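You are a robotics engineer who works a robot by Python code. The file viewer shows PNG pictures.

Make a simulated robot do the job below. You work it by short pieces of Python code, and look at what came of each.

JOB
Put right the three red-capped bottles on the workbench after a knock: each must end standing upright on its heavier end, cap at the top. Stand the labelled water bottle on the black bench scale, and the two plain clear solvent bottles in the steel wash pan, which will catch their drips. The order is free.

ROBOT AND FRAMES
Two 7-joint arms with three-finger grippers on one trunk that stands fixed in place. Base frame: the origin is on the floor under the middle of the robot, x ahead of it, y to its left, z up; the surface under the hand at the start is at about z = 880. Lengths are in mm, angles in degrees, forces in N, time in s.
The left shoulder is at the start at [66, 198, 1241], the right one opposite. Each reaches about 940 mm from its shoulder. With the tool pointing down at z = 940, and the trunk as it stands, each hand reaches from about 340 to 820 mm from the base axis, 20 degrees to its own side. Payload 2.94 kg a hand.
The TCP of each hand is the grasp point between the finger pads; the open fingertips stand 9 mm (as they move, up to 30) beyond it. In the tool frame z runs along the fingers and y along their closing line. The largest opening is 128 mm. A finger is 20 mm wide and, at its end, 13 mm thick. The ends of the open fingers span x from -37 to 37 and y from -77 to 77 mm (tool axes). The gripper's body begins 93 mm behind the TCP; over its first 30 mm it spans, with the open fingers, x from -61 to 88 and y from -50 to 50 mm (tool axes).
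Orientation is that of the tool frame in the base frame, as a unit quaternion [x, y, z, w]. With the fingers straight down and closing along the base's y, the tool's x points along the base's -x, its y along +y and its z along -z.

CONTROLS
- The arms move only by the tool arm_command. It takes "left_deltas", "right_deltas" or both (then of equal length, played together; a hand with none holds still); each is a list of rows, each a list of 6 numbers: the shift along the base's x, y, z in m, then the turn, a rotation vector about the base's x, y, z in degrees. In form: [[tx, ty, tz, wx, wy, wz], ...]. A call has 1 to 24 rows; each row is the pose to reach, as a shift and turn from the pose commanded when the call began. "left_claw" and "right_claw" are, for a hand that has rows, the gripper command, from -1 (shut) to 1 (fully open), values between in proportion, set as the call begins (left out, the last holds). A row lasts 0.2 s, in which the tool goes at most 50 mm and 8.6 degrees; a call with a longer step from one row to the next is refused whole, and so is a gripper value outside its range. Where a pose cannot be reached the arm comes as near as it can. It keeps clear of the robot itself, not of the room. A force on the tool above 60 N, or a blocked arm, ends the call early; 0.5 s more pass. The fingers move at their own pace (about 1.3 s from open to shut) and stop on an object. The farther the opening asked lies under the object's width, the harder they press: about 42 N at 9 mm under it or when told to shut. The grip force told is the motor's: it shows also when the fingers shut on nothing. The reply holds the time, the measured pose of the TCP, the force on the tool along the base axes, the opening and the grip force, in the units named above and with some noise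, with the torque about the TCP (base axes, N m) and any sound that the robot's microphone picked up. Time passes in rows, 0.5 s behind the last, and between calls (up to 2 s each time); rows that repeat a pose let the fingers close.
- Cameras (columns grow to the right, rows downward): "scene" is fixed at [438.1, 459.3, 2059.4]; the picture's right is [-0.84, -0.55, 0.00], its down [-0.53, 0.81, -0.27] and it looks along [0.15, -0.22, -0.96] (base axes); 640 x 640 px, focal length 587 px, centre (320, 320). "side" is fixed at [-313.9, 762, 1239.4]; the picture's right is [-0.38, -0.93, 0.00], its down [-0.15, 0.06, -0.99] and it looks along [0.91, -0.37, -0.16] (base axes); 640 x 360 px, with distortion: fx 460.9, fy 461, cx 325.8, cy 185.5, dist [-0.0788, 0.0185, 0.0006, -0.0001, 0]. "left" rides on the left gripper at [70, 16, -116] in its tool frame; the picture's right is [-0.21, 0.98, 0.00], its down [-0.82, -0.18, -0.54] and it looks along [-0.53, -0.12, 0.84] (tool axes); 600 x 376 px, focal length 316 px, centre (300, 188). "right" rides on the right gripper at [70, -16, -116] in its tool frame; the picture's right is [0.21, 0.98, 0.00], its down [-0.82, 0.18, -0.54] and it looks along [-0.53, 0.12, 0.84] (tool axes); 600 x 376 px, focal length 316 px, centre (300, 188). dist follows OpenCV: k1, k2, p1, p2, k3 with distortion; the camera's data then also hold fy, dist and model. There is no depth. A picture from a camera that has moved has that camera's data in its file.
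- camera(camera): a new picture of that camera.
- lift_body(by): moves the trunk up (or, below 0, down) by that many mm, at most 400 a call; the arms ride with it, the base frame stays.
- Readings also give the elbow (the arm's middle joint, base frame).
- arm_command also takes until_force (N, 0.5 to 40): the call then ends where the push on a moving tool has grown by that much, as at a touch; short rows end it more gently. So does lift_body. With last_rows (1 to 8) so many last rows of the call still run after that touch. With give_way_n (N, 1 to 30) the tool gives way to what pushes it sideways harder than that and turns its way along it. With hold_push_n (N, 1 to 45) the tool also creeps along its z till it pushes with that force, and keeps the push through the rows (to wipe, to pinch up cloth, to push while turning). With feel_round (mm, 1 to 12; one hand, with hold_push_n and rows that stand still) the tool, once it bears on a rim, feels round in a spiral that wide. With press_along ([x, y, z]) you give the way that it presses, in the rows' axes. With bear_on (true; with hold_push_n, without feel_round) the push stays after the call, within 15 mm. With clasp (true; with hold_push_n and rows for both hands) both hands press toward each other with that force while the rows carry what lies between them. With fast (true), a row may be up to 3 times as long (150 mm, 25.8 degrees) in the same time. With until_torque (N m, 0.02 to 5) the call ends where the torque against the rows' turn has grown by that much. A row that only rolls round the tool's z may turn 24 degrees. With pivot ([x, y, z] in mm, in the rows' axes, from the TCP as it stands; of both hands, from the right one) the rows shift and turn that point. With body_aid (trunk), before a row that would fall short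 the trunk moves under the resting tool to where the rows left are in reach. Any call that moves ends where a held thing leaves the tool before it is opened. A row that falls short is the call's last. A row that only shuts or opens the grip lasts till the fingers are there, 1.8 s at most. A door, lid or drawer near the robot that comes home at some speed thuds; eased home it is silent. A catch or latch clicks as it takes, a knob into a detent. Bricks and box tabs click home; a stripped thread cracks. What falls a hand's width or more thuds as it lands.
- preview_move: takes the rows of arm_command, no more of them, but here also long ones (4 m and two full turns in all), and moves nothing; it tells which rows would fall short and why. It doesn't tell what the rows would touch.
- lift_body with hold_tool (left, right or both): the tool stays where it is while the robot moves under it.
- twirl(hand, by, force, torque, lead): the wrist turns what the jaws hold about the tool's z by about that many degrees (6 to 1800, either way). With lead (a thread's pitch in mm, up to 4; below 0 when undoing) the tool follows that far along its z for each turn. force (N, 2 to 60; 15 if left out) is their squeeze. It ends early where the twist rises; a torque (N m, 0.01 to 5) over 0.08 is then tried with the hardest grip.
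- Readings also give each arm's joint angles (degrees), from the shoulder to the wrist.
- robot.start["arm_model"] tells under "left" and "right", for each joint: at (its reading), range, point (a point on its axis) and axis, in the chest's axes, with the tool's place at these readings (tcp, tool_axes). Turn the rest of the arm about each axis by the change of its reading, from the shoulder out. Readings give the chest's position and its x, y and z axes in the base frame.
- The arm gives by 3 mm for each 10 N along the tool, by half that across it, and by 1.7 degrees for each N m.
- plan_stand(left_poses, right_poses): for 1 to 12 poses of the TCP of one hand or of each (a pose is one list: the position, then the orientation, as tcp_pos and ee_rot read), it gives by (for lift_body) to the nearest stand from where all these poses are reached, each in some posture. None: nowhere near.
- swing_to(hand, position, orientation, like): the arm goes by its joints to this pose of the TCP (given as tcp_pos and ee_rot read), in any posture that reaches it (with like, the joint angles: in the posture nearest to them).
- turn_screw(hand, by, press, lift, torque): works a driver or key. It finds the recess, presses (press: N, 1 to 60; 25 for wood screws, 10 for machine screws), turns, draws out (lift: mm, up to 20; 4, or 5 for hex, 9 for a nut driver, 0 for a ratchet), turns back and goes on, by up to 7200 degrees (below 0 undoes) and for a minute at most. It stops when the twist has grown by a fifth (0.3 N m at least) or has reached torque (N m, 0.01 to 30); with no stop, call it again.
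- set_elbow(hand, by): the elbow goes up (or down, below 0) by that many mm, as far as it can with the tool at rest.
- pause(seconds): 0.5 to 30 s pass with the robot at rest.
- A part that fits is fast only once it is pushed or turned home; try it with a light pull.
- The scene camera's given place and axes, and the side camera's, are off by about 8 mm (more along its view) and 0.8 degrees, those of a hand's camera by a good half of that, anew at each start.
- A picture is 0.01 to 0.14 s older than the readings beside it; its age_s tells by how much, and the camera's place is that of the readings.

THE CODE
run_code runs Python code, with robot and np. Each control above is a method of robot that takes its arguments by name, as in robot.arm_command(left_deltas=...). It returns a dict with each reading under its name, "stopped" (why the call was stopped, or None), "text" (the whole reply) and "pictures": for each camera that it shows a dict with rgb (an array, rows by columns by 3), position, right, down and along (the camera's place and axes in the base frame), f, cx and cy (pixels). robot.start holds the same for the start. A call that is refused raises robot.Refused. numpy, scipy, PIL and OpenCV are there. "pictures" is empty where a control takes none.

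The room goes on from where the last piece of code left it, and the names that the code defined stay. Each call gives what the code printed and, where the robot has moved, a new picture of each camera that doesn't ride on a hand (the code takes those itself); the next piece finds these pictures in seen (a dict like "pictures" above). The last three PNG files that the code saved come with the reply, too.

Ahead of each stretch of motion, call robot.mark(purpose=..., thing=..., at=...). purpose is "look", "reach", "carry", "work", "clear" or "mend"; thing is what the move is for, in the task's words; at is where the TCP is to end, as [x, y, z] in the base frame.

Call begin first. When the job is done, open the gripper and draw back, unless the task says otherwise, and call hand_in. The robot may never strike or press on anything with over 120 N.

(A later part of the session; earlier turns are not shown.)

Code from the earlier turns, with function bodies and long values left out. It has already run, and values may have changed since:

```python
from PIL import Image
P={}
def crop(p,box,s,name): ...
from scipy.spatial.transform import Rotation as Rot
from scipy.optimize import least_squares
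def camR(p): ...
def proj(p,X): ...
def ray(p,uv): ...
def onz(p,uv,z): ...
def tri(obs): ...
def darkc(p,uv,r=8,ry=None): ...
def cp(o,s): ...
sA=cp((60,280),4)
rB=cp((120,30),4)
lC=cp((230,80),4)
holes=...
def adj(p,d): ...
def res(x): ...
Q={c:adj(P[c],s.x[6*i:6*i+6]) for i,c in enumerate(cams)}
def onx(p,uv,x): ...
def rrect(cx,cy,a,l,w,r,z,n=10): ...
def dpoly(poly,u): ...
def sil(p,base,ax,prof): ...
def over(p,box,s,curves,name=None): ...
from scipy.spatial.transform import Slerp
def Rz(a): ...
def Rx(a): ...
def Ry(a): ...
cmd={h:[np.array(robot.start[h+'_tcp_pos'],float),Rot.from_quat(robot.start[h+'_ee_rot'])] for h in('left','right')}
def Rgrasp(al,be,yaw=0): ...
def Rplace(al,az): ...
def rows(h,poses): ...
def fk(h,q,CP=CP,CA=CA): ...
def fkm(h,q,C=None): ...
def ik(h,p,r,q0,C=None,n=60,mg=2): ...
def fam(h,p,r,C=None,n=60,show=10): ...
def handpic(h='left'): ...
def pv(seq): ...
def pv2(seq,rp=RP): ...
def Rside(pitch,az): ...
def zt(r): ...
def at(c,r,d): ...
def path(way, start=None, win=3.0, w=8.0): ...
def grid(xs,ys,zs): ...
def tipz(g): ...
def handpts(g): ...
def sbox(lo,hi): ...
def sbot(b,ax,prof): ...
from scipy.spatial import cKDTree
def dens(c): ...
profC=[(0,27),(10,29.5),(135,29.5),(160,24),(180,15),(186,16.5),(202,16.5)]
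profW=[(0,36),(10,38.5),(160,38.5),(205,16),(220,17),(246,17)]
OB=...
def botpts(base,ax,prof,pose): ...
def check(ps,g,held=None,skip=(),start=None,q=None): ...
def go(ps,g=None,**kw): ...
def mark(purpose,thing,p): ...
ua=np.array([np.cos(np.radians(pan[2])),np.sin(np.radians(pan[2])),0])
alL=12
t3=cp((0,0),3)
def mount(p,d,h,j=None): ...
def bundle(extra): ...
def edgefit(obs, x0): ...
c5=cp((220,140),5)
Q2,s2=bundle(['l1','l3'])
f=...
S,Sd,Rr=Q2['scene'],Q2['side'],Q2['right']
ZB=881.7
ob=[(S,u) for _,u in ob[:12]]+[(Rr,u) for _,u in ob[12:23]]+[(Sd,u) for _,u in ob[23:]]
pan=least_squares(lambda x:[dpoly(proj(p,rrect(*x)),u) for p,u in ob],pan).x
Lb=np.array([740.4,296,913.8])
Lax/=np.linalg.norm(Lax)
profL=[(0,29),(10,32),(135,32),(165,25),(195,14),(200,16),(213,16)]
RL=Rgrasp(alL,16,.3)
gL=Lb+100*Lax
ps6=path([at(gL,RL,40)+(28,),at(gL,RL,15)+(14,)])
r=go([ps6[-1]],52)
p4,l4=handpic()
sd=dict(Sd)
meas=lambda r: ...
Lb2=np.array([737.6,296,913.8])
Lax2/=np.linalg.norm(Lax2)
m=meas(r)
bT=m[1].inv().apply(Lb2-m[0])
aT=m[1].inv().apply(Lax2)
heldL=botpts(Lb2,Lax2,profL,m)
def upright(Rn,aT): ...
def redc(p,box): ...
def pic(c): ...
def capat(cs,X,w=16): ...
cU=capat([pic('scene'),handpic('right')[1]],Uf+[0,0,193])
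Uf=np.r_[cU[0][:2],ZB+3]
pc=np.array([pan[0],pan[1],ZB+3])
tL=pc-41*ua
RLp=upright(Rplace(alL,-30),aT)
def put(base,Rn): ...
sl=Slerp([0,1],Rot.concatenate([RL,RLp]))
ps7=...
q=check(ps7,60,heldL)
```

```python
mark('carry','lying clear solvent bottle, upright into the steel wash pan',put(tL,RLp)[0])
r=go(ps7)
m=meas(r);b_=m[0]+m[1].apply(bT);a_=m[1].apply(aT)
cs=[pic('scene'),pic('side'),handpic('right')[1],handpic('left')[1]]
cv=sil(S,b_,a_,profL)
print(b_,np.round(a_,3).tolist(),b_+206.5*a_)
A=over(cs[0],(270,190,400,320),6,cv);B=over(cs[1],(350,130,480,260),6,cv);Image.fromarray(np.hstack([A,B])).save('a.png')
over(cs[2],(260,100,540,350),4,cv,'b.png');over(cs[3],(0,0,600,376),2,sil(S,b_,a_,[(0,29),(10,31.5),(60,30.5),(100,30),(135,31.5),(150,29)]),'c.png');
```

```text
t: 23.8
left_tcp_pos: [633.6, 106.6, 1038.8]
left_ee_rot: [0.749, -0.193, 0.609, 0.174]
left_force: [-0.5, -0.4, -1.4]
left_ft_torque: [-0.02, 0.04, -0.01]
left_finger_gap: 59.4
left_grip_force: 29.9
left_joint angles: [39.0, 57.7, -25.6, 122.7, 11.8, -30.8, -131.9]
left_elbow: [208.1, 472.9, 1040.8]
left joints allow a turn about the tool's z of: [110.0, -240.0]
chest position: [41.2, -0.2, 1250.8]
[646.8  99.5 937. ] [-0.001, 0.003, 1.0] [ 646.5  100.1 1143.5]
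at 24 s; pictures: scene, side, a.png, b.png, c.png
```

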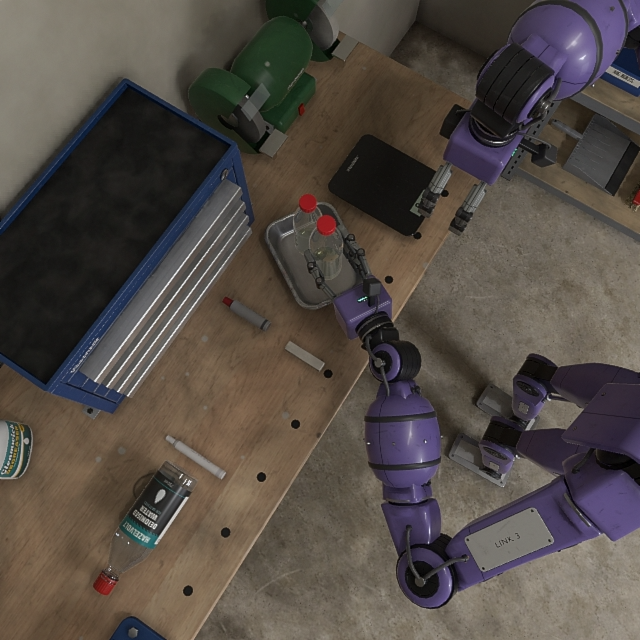

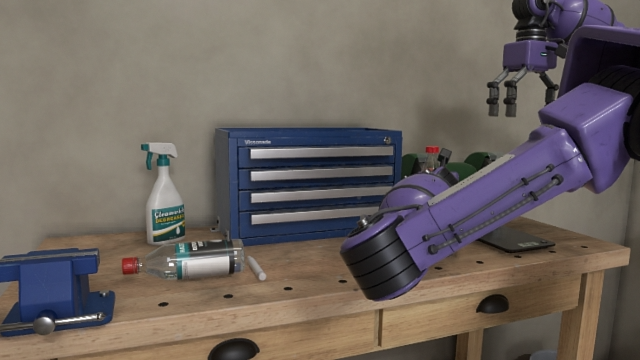

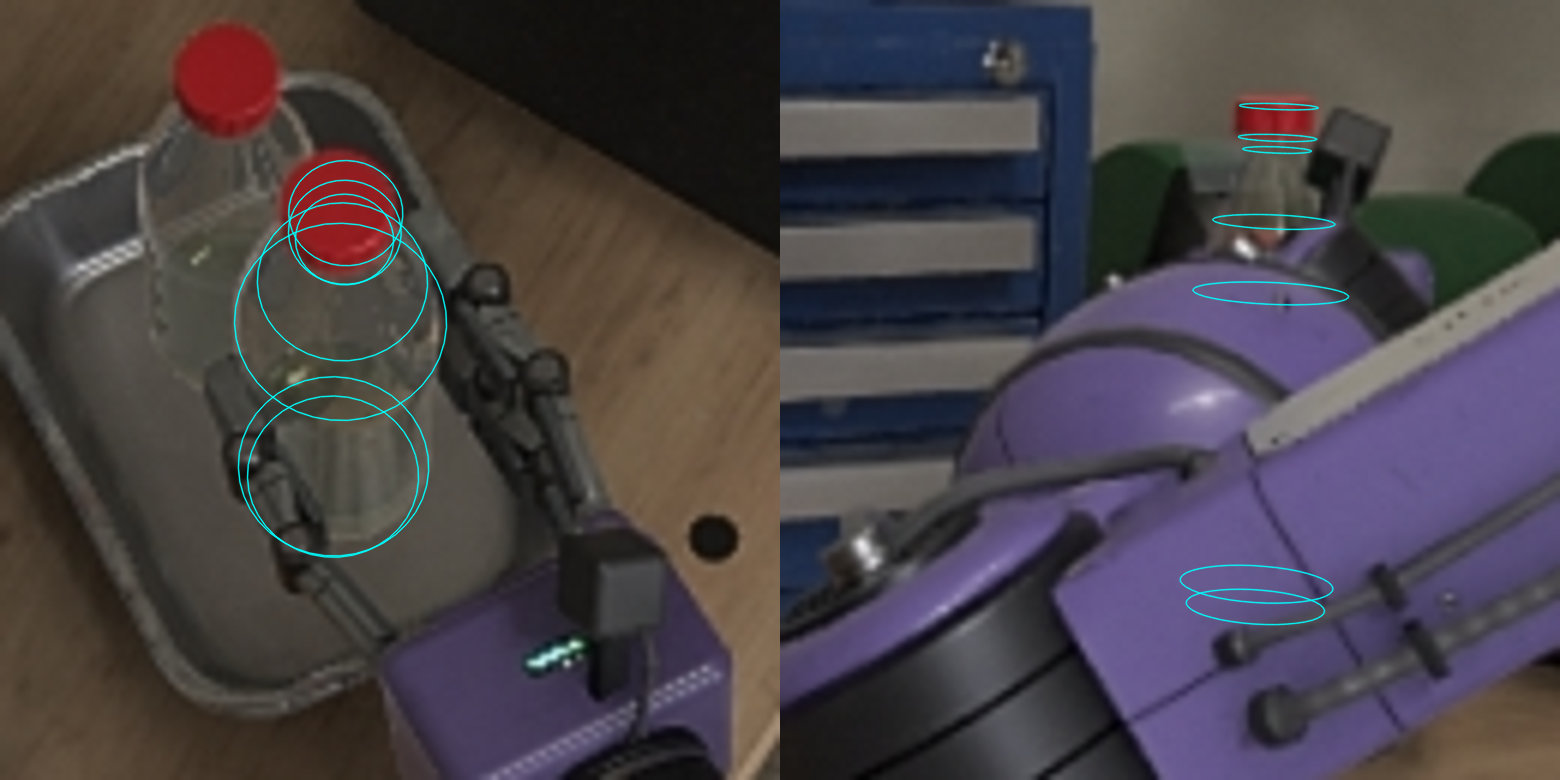

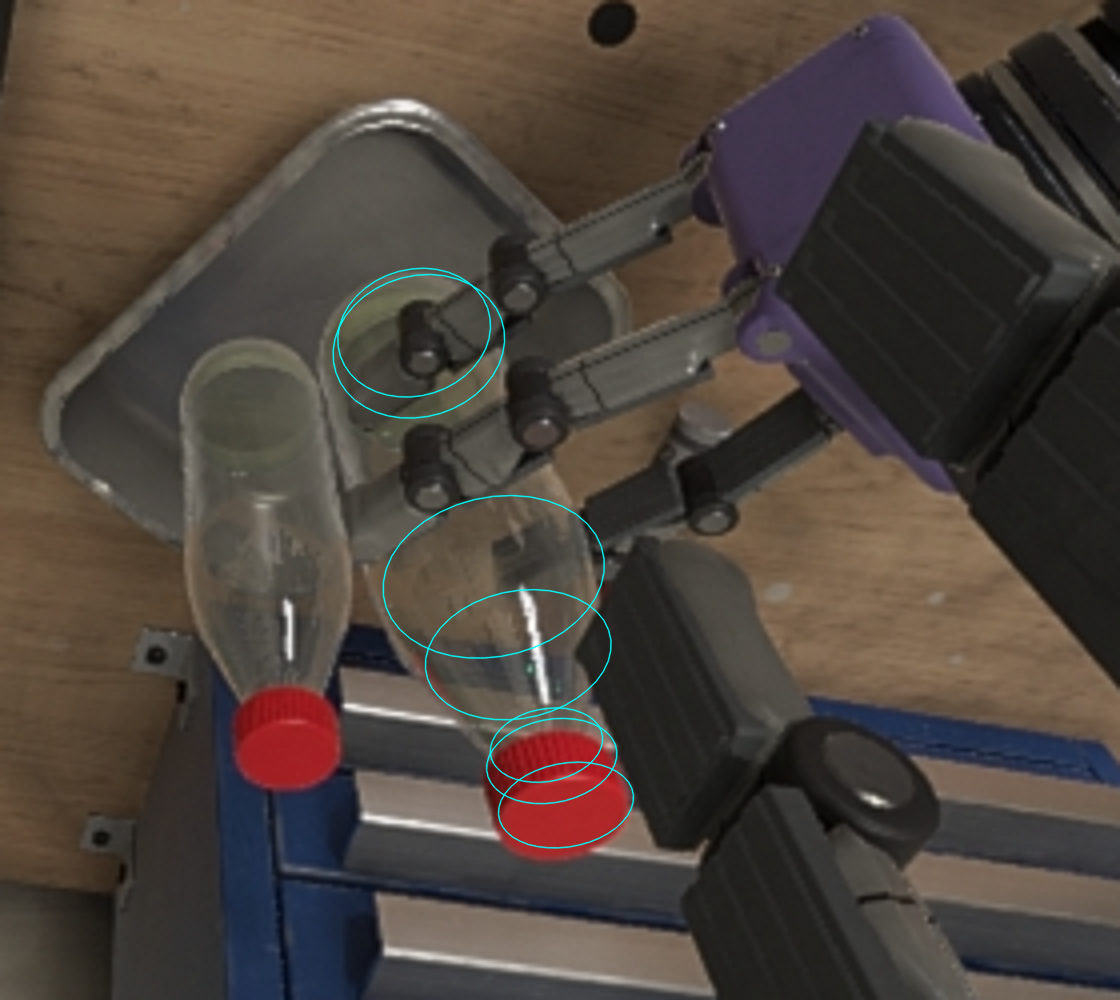

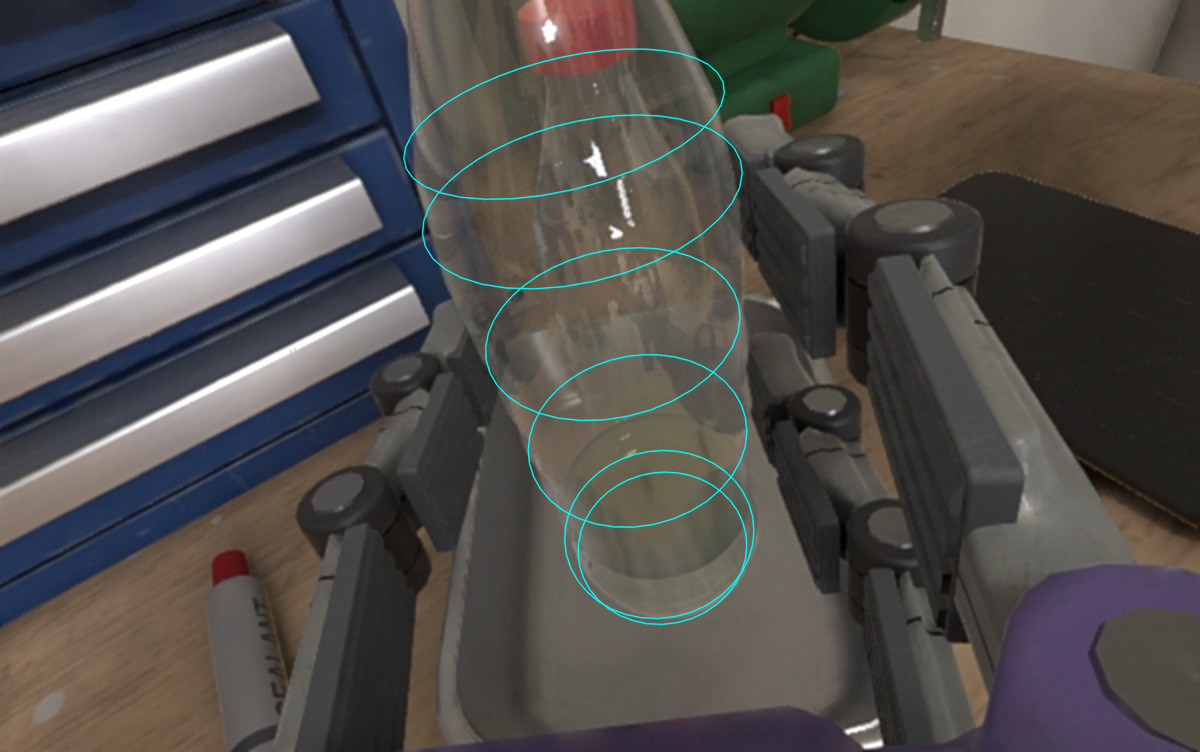

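```python
c=tri([(cs[0],cp((270,190),6)(337,208)),(cs[1],cp((350,130),6)(1275-780,116)),(cs[2],cp((260,100),4)(556,795))]);print(c)
b2=b_+[2.5,-3,0];a2=(c[0]-b2)/np.linalg.norm(c[0]-b2);print(np.round(a2,3).tolist())
assert a2[2]>np.cos(np.radians(2))
bT=m[1].inv().apply(b2-m[0]);aT=m[1].inv().apply(a2);RLp=upright(RLp,aT)
ps8=path([put(tL+[0,0,10],RLp)+(20,)],win=2)
check(ps8,60,botpts(b2,a2,profL,m))
r=go(ps8)
r=go([put(tL+[0,0,z],RLp) for z in (7,4.5,2.5,1,-.5,-2,-3.5,-5,-6.5,-8)],until_force=4)
over(handpic('right')[1],(260,100,540,350),4,[rrect(*pan)],'b.png');
```

```text
(array([ 649.4,   99.4, 1145.7]), [array([0.1, 0.6]), array([ 0.1, -0. ]), array([-0.7,  0.7])])
[0.001, 0.014, 1.0]
4 rows, max step [15.5  0.2] q [  36.   54.  -27.  119.    7.  -27. -133.] e 0.1
   {'hand-U': (39.8, 3), 'held-bench': (13.0, 3), 'held-pan': (20.2, 3), 'held-U': (16.8, 0), 'hand-pan': (41.2, 3)}
t: 25.0
left_tcp_pos: [632.3, 109.9, 996.6]
left_ee_rot: [0.75, -0.197, 0.609, 0.17]
left_force: [-0.6, 1.0, -1.6]
left_ft_torque: [0.01, -0.01, 0.02]
left_finger_gap: 59.4
left_grip_force: 30.7
left_joint angles: [35.4, 54.1, -26.1, 119.2, 7.9, -26.6, -134.1]
left_elbow: [190.9, 460.7, 1018.2]
left joints allow a turn about the tool's z of: [120.0, -250.0]
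chest position: [41.1, -0.2, 1251.1]
t: 26.7
left_tcp_pos: [631.6, 108.7, 988.9]
left_ee_rot: [0.749, -0.197, 0.61, 0.169]
left_force: [1.7, -0.3, -0.4]
left_ft_torque: [0.01, -0.06, 0.0]
left_finger_gap: 59.4
left_grip_force: 30.3
left_joint angles: [35.0, 53.4, -26.4, 118.5, 6.9, -25.9, -134.1]
left_elbow: [187.6, 459.5, 1013.1]
right_tcp_pos: [487.1, -35.8, 1236.5]
right_ee_rot: [0.0, 1.0, 0.0, 0.0]
right_force: [0.0, -0.5, -0.4]
right_ft_torque: [-0.03, 0.03, -0.01]
right_finger_gap: 127.8
right_grip_force: 0.0
right_joint angles: [121.7, 57.7, -60.9, 105.1, -68.6, 105.7, -100.3]
right_elbow: [403.6, -345.1, 1372.8]
left joints allow a turn about the tool's z of: [120.0, -250.0]
trunk travel left (down, up): [-457.0, 90.0]
chest position: [41.0, -0.2, 1251.1]
chest axes: [[0.917, 0.0, -0.399], [0.0, 1.0, 0.0], [0.399, 0.0, 0.917]]
stopped in row 6 (left hand): the force on the tool changed by as much as was asked; the commanded pose now lies on the row's line, as far along as the tool got
at 27 s; pictures: scene, side, b.png
```

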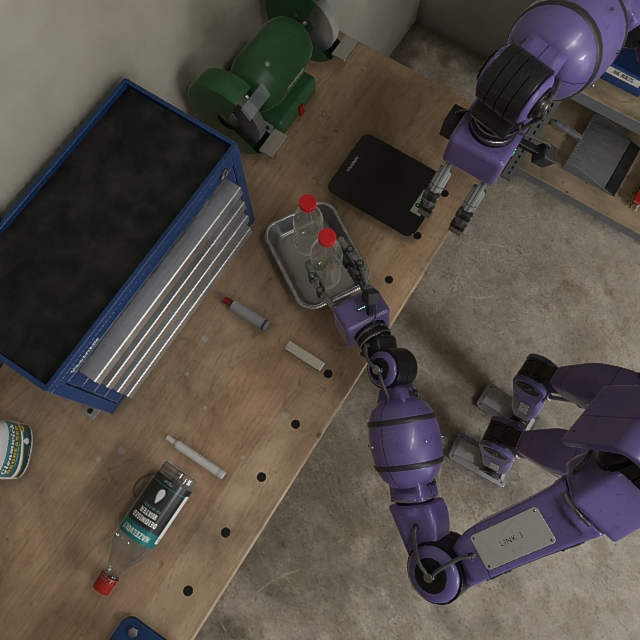

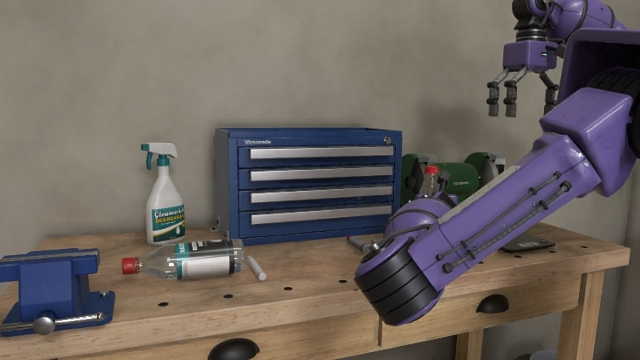

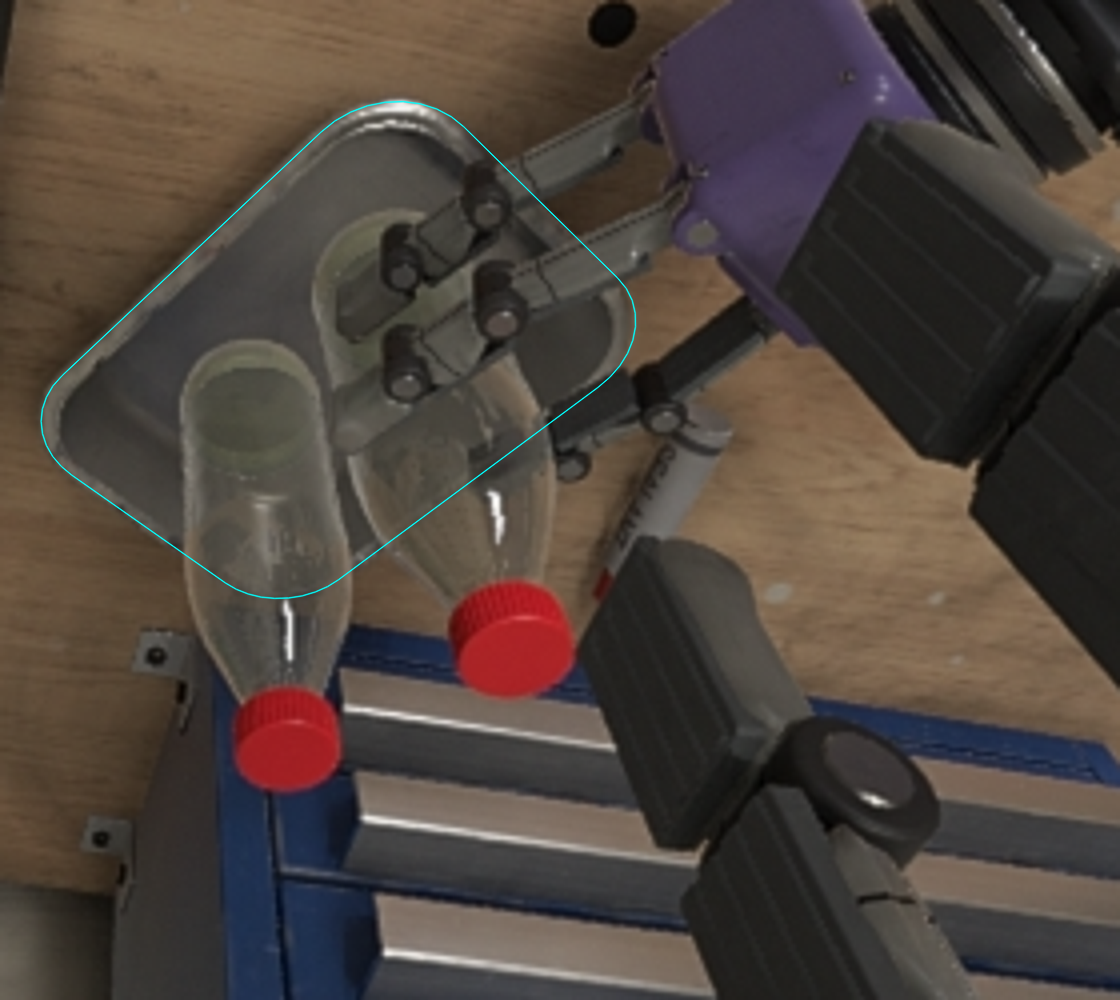

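```python
cmd['left'][1]=RLp;p0=cmd['left'][0]
Lf=p0+RLp.apply(bT);print(Lf);OB['L']=sbot(Lf,[0,0,1],profL)
print('W',[onz(S,sA(*u),920.3) for u in [(420,720),(553,800),(235,992),(375,1078),(390,762),(528,848)]])
print('scale',[onz(Rr,rB(*u),901) for u in [(88,170),(108,600),(578,250),(515,670),(140,103),(540,192),(160,645),(480,697),(170,185),(330,255)]])
Wb=np.array([661,578,920.3]);Wax=np.array([-2.3,233,0.5]);Wax/=np.linalg.norm(Wax);OB['W']=sbot(Wb,Wax,profW)
alW=3;RW=Rgrasp(alW,24,.6);gW=Wb+88*Wax
back=p0-75*zt(RLp)+[0,0,5];sl=Slerp([0,1],Rot.concatenate([RLp,RW]))
ps9=path([(back,RLp,30),([560,400,1050],sl(.5),45),at(gW,RW,115)+(45,)],w=8.3)
q=check(ps9,98);print(fkm('left',q)[2][[3,5]])
ps10=path([at(gW,RW,40)+(28,),at(gW,RW,14)+(14,)],start=ps9[-1]);q=check(ps10,98,start=ps9[-1],q=q);print(fkm('left',q)[2][[3,5]])
heldW=botpts(Wb,Wax,profW,ps10[-1]);tW=np.array([652,-154,902.])
for az in(-40,-50):
    RWp=Rplace(alW,az);sl=Slerp([0,1],Rot.concatenate([RW,RWp]))
    ps11=path([at(gW,RW,70)+(25,),([580,520,1060],sl(.35),45),([520,140,1050],sl(.85),45),at(tW+[-70,110,88+55],RWp,14)+(40,),at(tW+[0,0,88+45],RWp,14)+(40,),at(tW+[0,0,88+22],RWp,14)+(20,)],start=ps10[-1],win=2.5,w=8.4)
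    q_=check(ps11,77,heldW,skip=['W'],start=ps10[-1],q=q);print(fkm('left',q_)[2][[3,5]])
    print(pv(ps9[2::4]+ps9[-1:]+ps10[-1:]+ps11[2::2]+ps11[-1:]))
```

```text
[647.3 100.  887. ]
W [array([698.3, 580.3, 920.3]), array([624.3, 576.1, 920.3]), array([696.8, 723.3, 920.3]), array([620.7, 718.3, 920.3]), array([698.6, 603.3, 920.3]), array([621.4, 599.8, 920.3])]
scale [array([ 561.1, -237.3,  901. ]), array([ 736.2, -238.4,  901. ]), array([552.6, -70.9, 901. ]), array([735.5, -69.9, 901. ]), array([ 535.4, -219.3,  901. ]), array([535.8, -86.6, 901. ]), array([ 754.5, -218. ,  901. ]), array([752.9, -83. , 901. ]), array([ 560.2, -210.2,  901. ]), array([ 572.8, -155.7,  901. ])]
20 rows, max step [38.3  8.4] q [  51.   83.  -11.   53.   88.  -76. -112.] e 0.0
   {'hand-pan': (27.4, 0), 'hand-U': (55.1, 0), 'hand-L': (16.5, 0)}
[[ 216.4  531.5 1209.5]
 [ 516.6  682.2 1242.5]]
8 rows, max step [23.2  0. ] q [  61.   71.  -17.   36.   81.  -70. -121.] e 0.1
   {'hand-W': (10.4, 7), 'hand-bench': (4.8, 7)}
[[ 274.9  493.9 1167.3]
 [ 557.6  677.3 1150.4]]
28 rows, max step [44.5  8.3] q [  52.   25.  -41.  105.  -10.  -28. -134.] e 0.0
   {'hand-bench': (7.2, 0), 'held-bench': (2.6, 0), 'held-vise': (4.9, 1), 'held-pen': (21.9, 0), 'held-block': (56.3, 14), 'held-pan': (28.3, 18), 'held-L': (35.0, 19), 'hand-L': (25.2, 19), 'held-righthand': (40.9, 19), 'held-scale': (20.9, 27), 'arm-bench': (53.7, 27), 'hand-scale': (54.0, 27)}
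[[ 281.1  284.3  953.2]
 [ 459.2    6.9 1025.2]]
every row is in reach
28 rows, max step [44.9  8.4] q [  55.   30.  -41.  102.   15.  -18. -154.] e 0.0
   {'hand-bench': (7.2, 0), 'held-bench': (2.6, 0), 'held-vise': (4.9, 1), 'held-pen': (21.9, 0), 'held-block': (56.9, 14), 'held-pan': (28.4, 18), 'held-L': (35.9, 19), 'hand-L': (24.0, 19), 'held-righthand': (41.4, 20), 'held-scale': (20.9, 27), 'arm-bench': (47.9, 27), 'hand-scale': (54.0, 27)}
[[ 295.9  308.8  973. ]
 [ 490.2   37.9 1025.2]]
every row is in reach
at 27 s; pictures: scene, side
```

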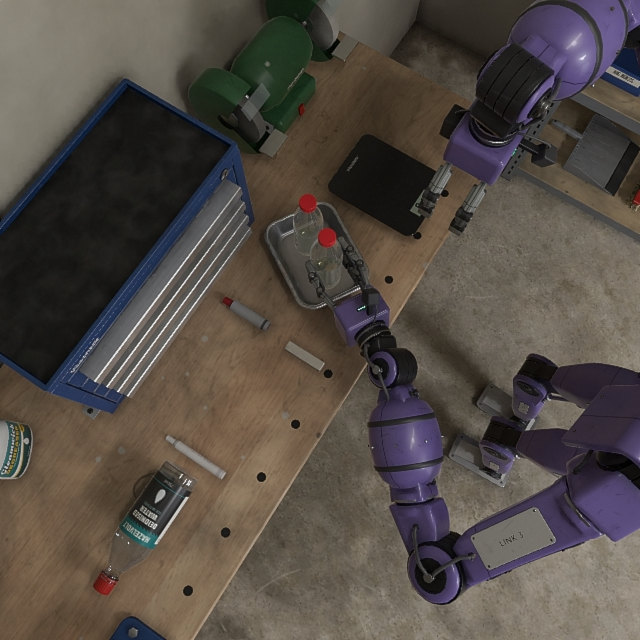

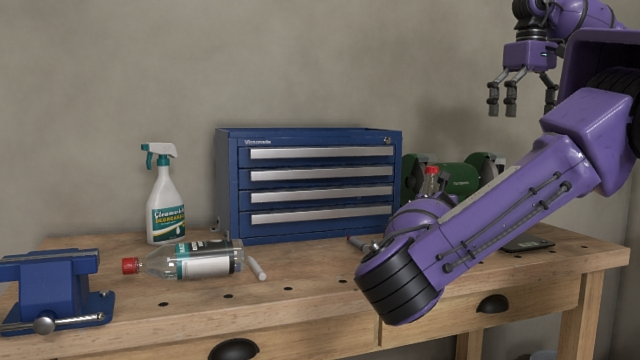

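```python
mark('clear','second clear solvent bottle in the wash pan',p0)
r=go([(p0,RLp)],98)
assert r['left_finger_gap']>92
mark('reach','labelled water bottle',at(gW,RW,14)[0])
r=go(ps9)
p5,l5=handpic()
cv=sil(S,Wb,Wax,[(0,36),(22,38.5),(88,38.5),(143,38.5),(160,38.5),(220,17),(246,17)])
over(l5,(0,0,600,376),3,cv,'a.png');
over(handpic('right')[1],(260,100,540,350),4,[rrect(*pan)],'b.png');
over(pic('side'),(60,140,320,310),5,cv,'c.png');
```

```text
t: 27.7
left_tcp_pos: [631.6, 108.7, 988.8]
left_ee_rot: [0.749, -0.197, 0.61, 0.169]
left_force: [-0.1, -0.7, 0.2]
left_mean force: [0.14, 0.05, 0.17]
left_ft_torque: [0.02, 0.01, -0.03]
left_finger_gap: 98.2
left_grip_force: 0.0
left_joint angles: [35.0, 53.4, -26.4, 118.5, 6.9, -25.9, -134.1]
left_elbow: [187.6, 459.5, 1013.1]
left joints allow a turn about the tool's z of: [120.0, -250.0]
chest position: [41.0, -0.2, 1251.1]
t: 32.2
left_tcp_pos: [612.4, 672.3, 1026.7]
left_ee_rot: [0.692, 0.692, 0.128, 0.163]
left_force: [0.2, 0.2, 0.3]
left_ft_torque: [0.04, -0.01, -0.01]
left_finger_gap: 98.2
left_grip_force: 0.0
left_joint angles: [50.1, 81.4, -8.0, 52.6, 85.1, -77.4, -112.3]
left_elbow: [218.2, 532.5, 1204.5]
left joints allow a turn about the tool's z of: [60.0, -280.0]
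chest position: [40.9, -0.2, 1251.2]
at 32 s; pictures: scene, side, a.png, b.png, c.png
```

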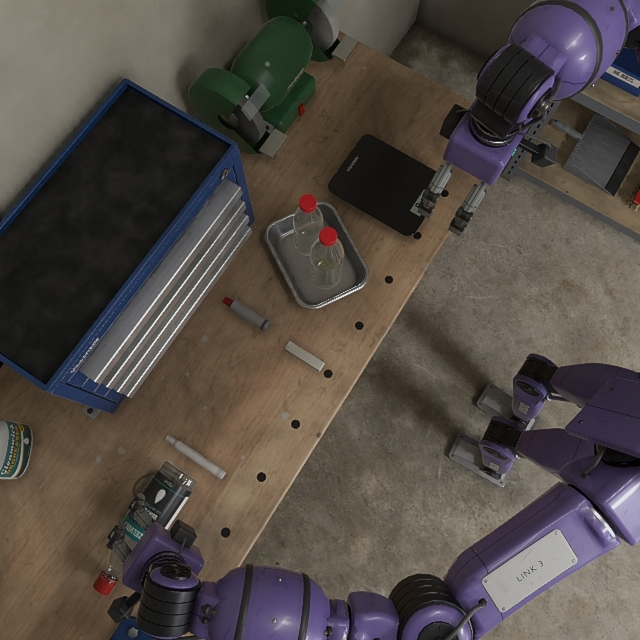

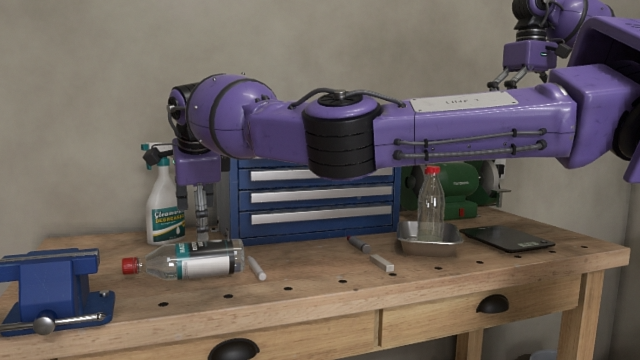

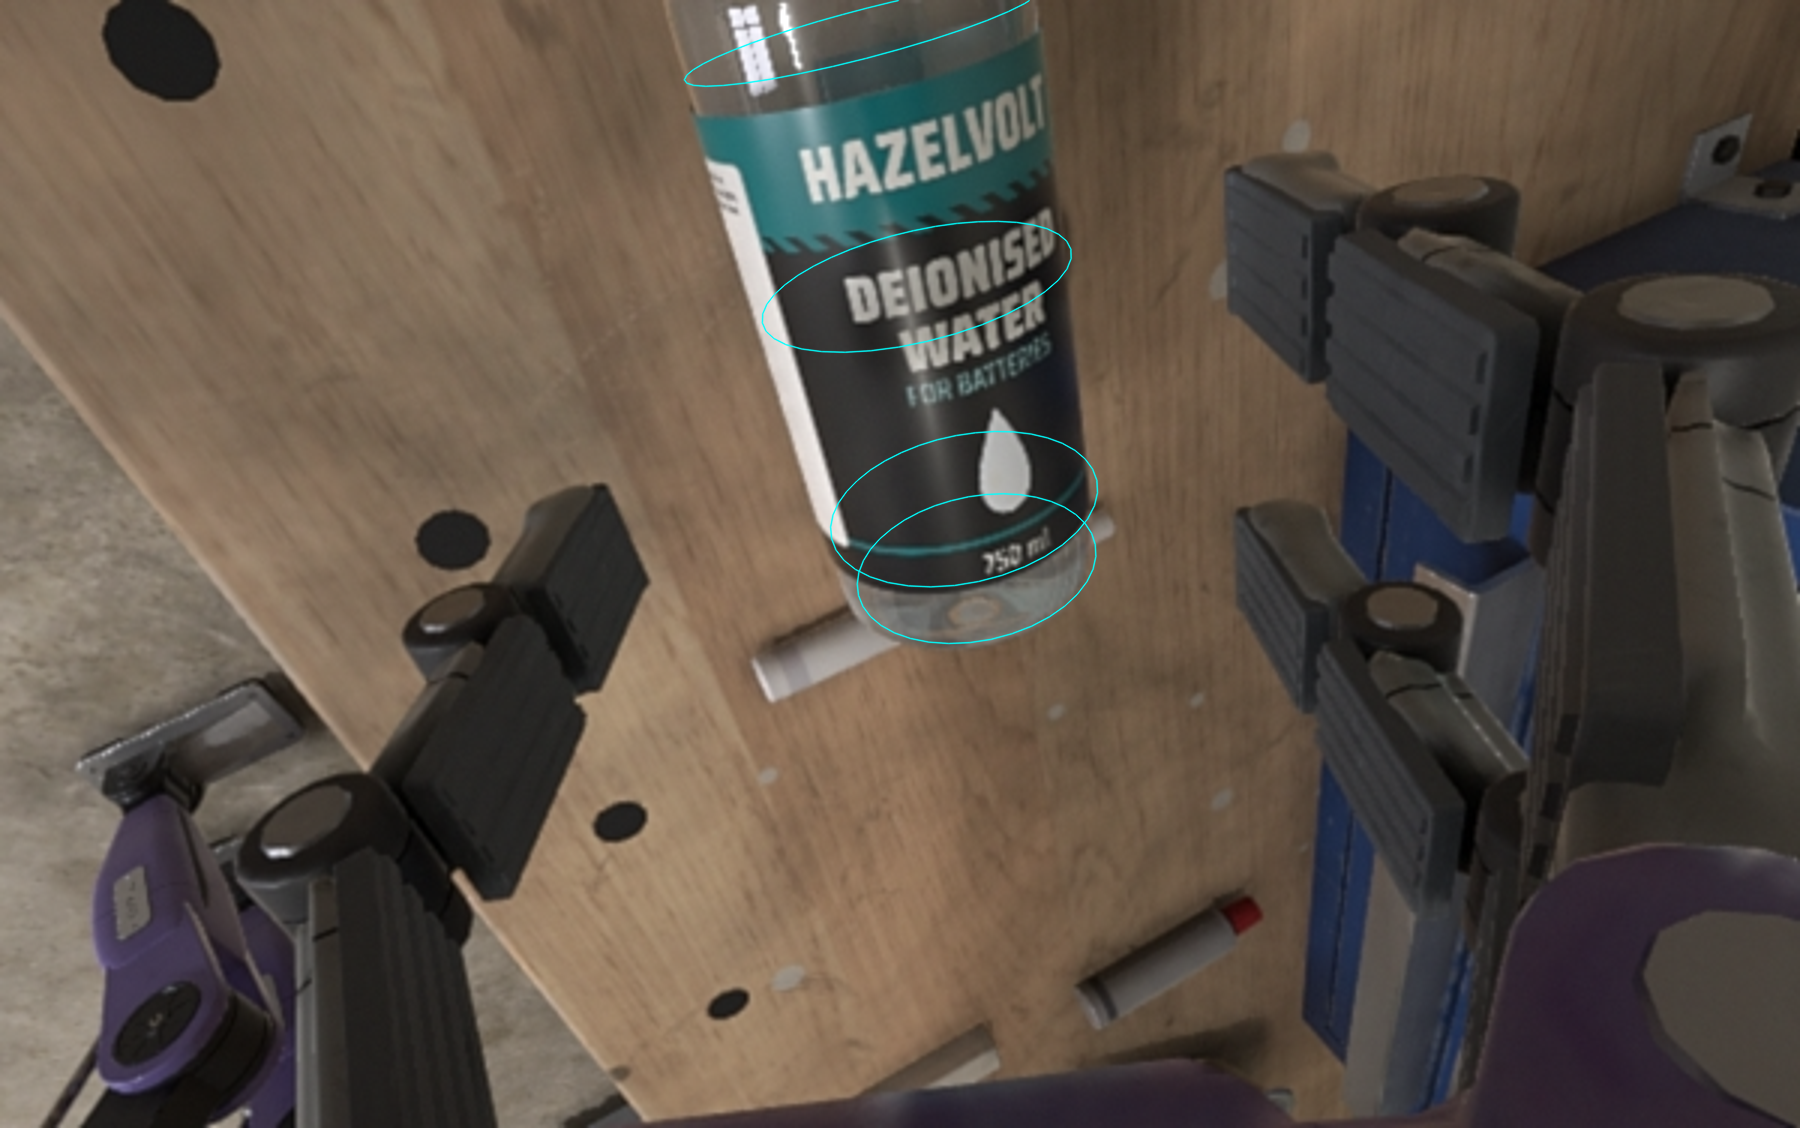

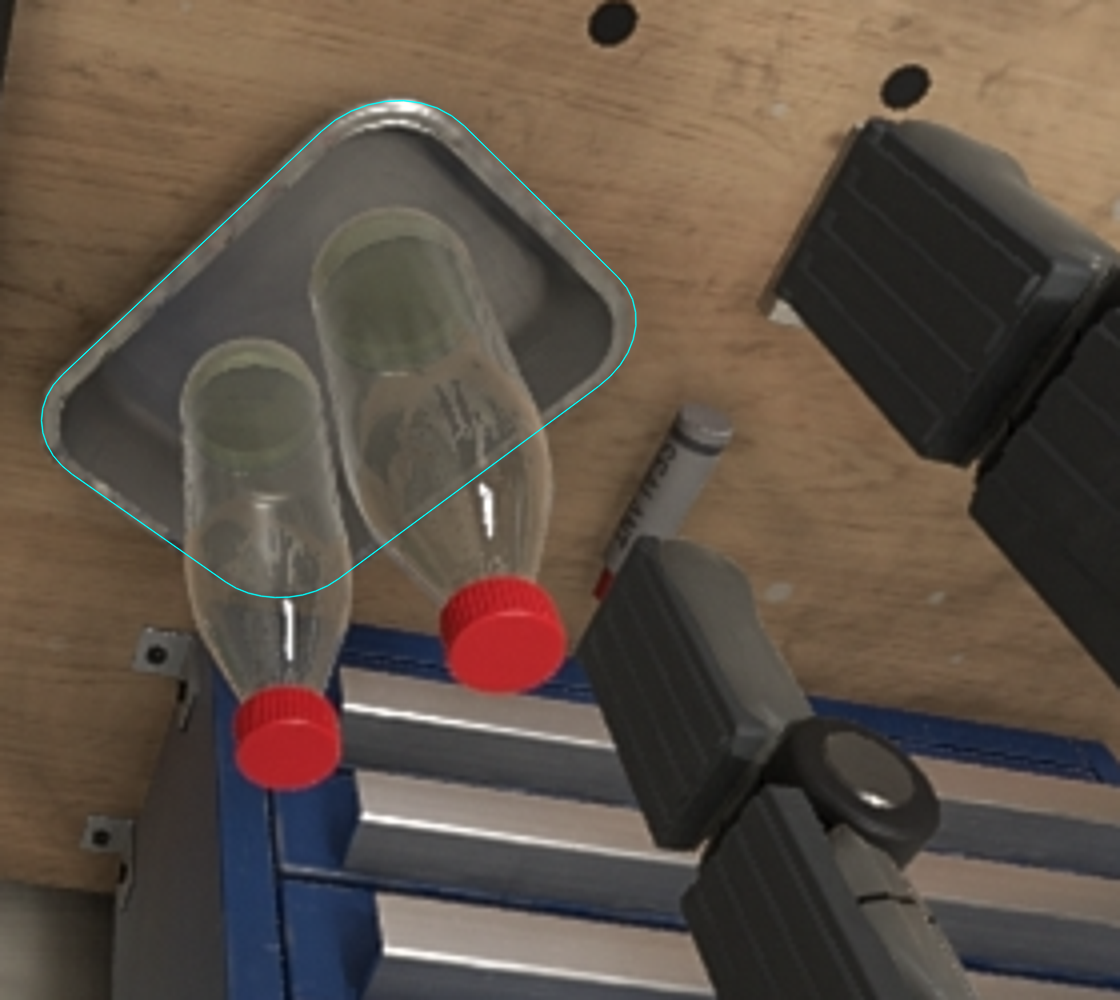

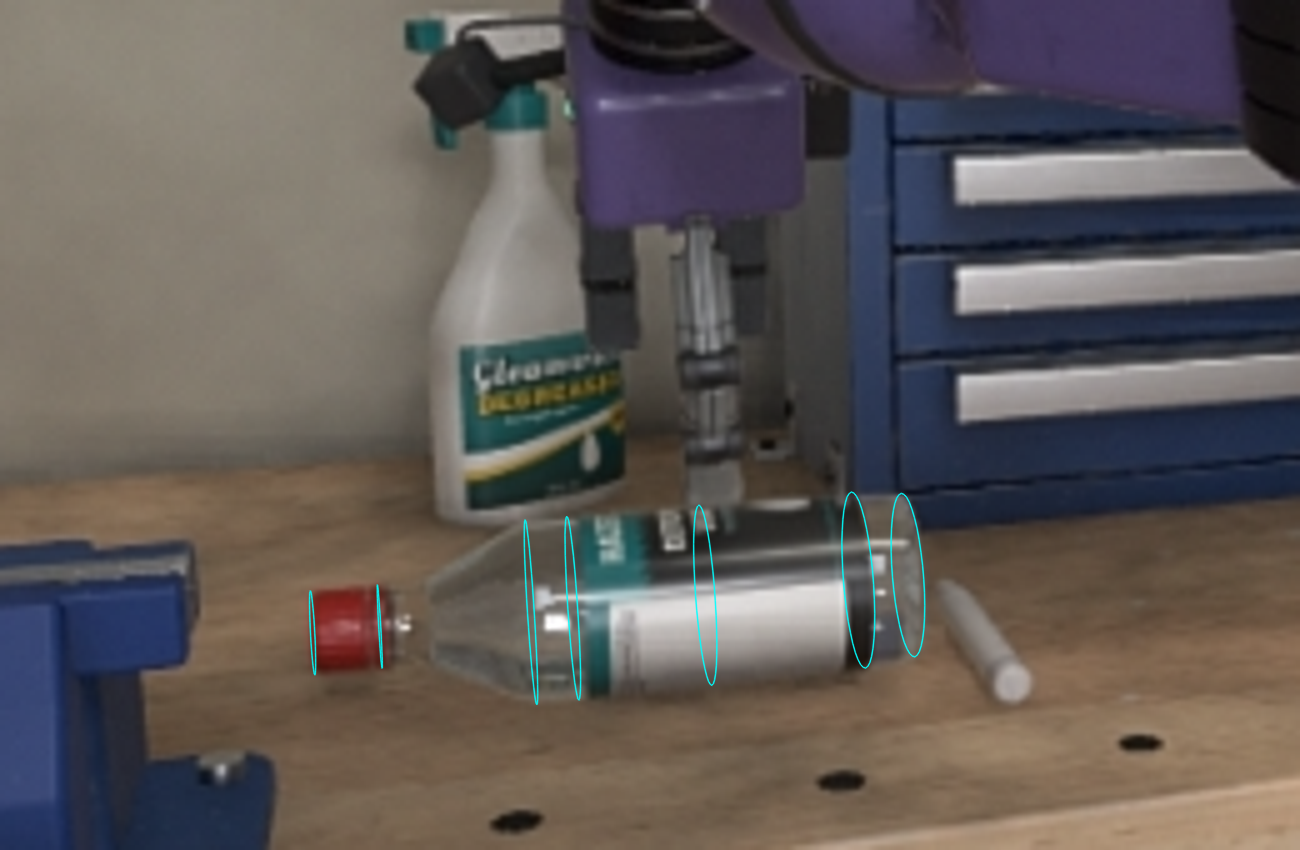

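```python
print([onz(l5,t3(*u),ZB) for u in [(161,52),(452,540),(620,821),(728,1004)]])
Wb=np.array([659,578,920.1]);Wax=np.array([.001,1,0.002]);Wax/=np.linalg.norm(Wax);OB['W']=sbot(Wb,Wax,profW)
RW=Rgrasp(alW,24,0);gW=Wb+88*Wax
ps10=path([at(gW,RW,40)+(28,),at(gW,RW,14)+(14,)]);q=check(ps10,98);check(ps10[-1:],76,start=ps10[-1],q=q)
t=pv(ps10);print(t);assert t.startswith('every')
r=go(ps10)
assert not r['stopped'] and np.linalg.norm(r['left_force'])<4 and np.linalg.norm(r['left_tcp_pos']-ps10[-1][0])<2.5
r=go([ps10[-1]],62)
p6,l6=handpic()
cv=sil(S,Wb,Wax,[(0,36),(22,38.3),(88,38.3),(143,38.3)])
over(l6,(0,0,600,376),2,cv,'a.png');
over(pic('side'),(60,140,320,310),5,cv,'c.png');
```

```text
[array([529.6, 747.8, 881.7]), array([529.6, 628.2, 881.7]), array([529.7, 508.2, 881.7]), array([529.4, 388. , 881.7])]
8 rows, max step [23.1  0.2] q [  60.   70.  -14.   36.   79.  -71. -122.] e 0.1
   {'hand-W': (10.4, 6), 'hand-bench': (4.6, 7)}
1 rows, max step [0 0] q [  60.   70.  -14.   36.   79.  -71. -122.] e 0.1
   {'hand-bench': (4.6, 0), 'hand-W': (0.0, 0)}
every row is in reach
t: 34.1
left_tcp_pos: [653.7, 666.2, 932.8]
left_ee_rot: [0.695, 0.688, 0.127, 0.164]
left_force: [0.4, 0.4, 0.0]
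left_ft_torque: [0.0, 0.05, 0.0]
left_finger_gap: 98.2
left_grip_force: 0.1
left_joint angles: [60.2, 70.0, -13.6, 35.9, 78.3, -71.1, -121.6]
left_elbow: [276.2, 492.0, 1166.4]
left joints allow a turn about the tool's z of: [50.0, -290.0]
chest position: [41.0, -0.2, 1251.2]
t: 34.9
left_tcp_pos: [653.5, 666.6, 933.1]
left_ee_rot: [0.695, 0.688, 0.127, 0.164]
left_force: [0.0, 0.4, -0.2]
left_mean force: [0.05, 0.01, 0.12]
left_ft_torque: [0.02, -0.01, 0.01]
left_finger_gap: 74.3
left_grip_force: 41.8
left_joint angles: [60.3, 70.0, -13.6, 35.9, 78.3, -71.2, -121.6]
left_elbow: [277.7, 492.8, 1163.9]
left joints allow a turn about the tool's z of: [50.0, -290.0]
chest position: [40.9, -0.2, 1251.3]
at 35 s; pictures: scene, side, a.png, c.png
```

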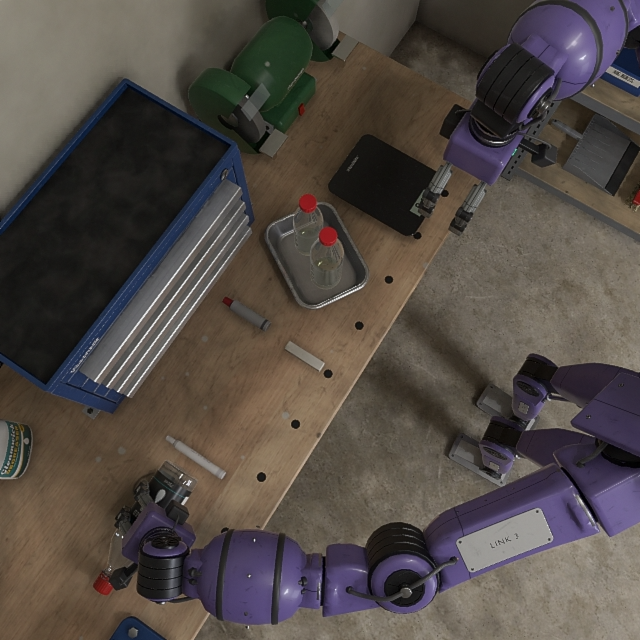

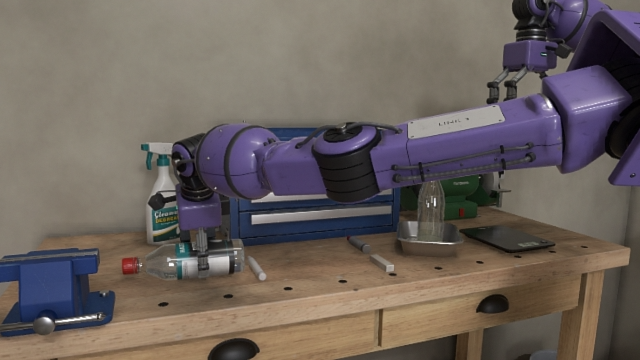

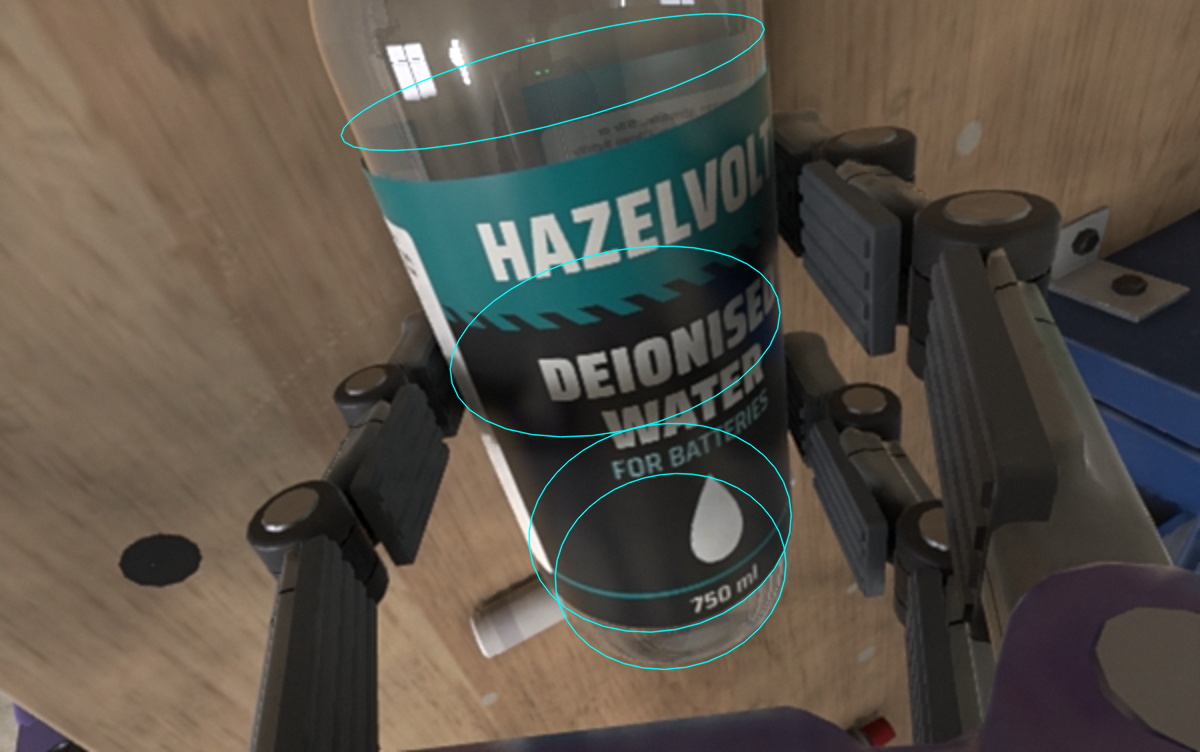

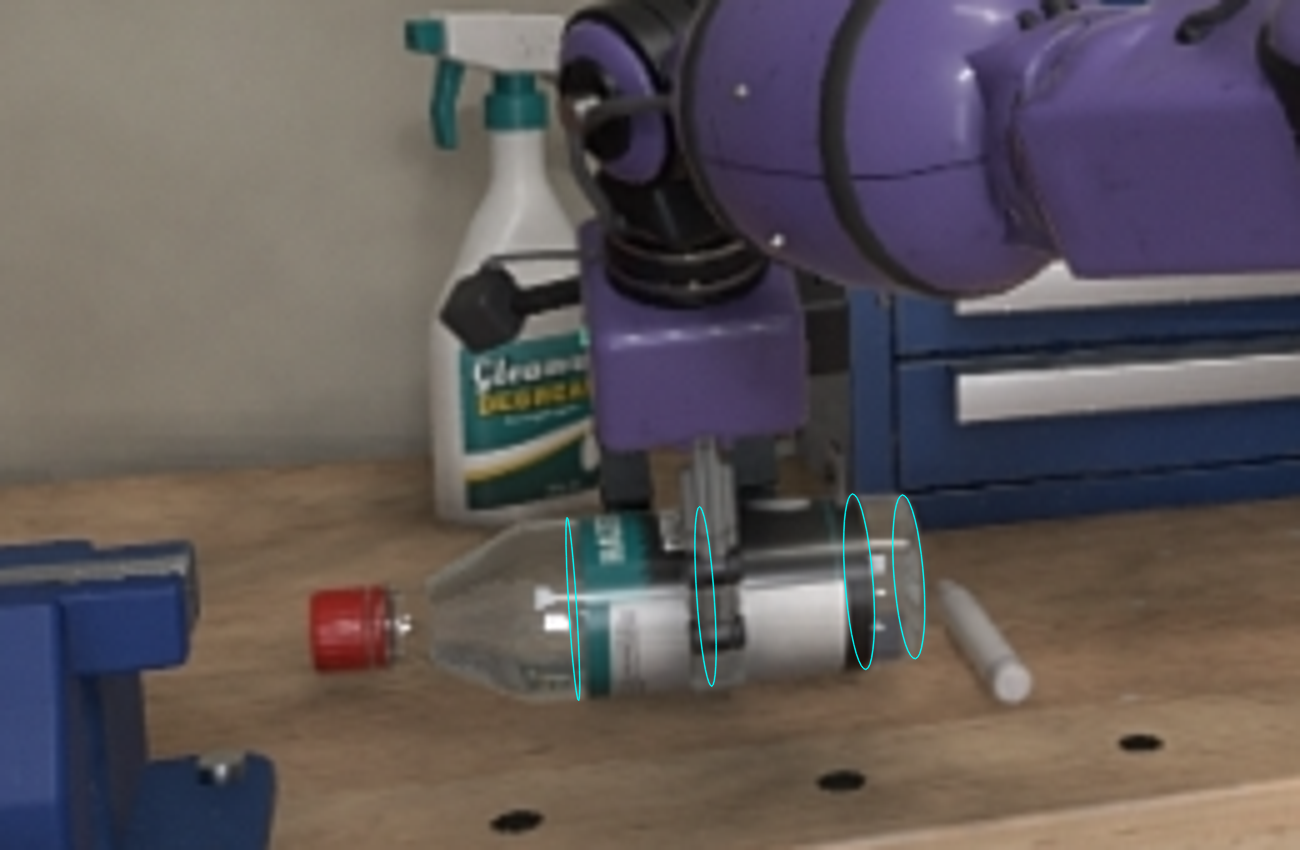

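```python
m=meas(r);bT=m[1].inv().apply(Wb-m[0]);aT=m[1].inv().apply(Wax);heldW=botpts(Wb,Wax,profW,m);OB.pop('W',None)
OB['vise']=sbox([400,832,880],[615,1050,1015])
RWp=upright(Rplace(alW,-38),aT);sl=Slerp([0,1],Rot.concatenate([RW,RWp]));tW=np.array([652,-154,901.])
g0=cmd['left'][0]
ps11=path([(g0+[-10,-8,45],RW,28),([615,570,1035],sl(.13),48),([500,135,1040],sl(.72),48),([530,10,1040],sl(.86),48),put(tW+[0,0,32],RWp)+(46,)],win=2.6,w=8.3)
q=check(ps11,75,heldW);print(fkm('left',q)[2][[3,5]])
if len(ps11)<=24: print(pv(ps11))
check([put(tW,RWp)],100,start=ps11[-1],q=q)
```

```text
23 rows, max step [47.5  8. ] q [  58.   30.  -48.  106.  -19.  -34. -119.] e 0.1
   {'hand-bench': (7.5, 0), 'held-bench': (2.6, 0), 'held-vise': (26.0, 1), 'held-pen': (17.2, 2), 'held-block': (48.0, 10), 'held-pan': (31.5, 16), 'held-L': (51.5, 15), 'hand-L': (49.2, 16), 'held-righthand': (49.0, 16), 'held-scale': (30.0, 22)}
[[ 308.8  300.   980.1]
 [ 453.7    0.1 1034.3]]
left hand would fall short: row 14, 15, 16 (row 14: joint 4 at its end (1 is at the shoulder); short by 49.0 mm and 8.0 degrees; another posture of the arm reaches the last pose; with body_aid the robot looks for a place from which the rows are in reach)
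1 rows, max step [32.  0.] q [  54.   28.  -47.  103.  -23.  -30. -118.] e 0.0
   {'hand-scale': (31.2, 0), 'arm-bench': (43.4, 0), 'hand-bench': (52.4, 0)}
at 35 s; pictures: scene, side
```

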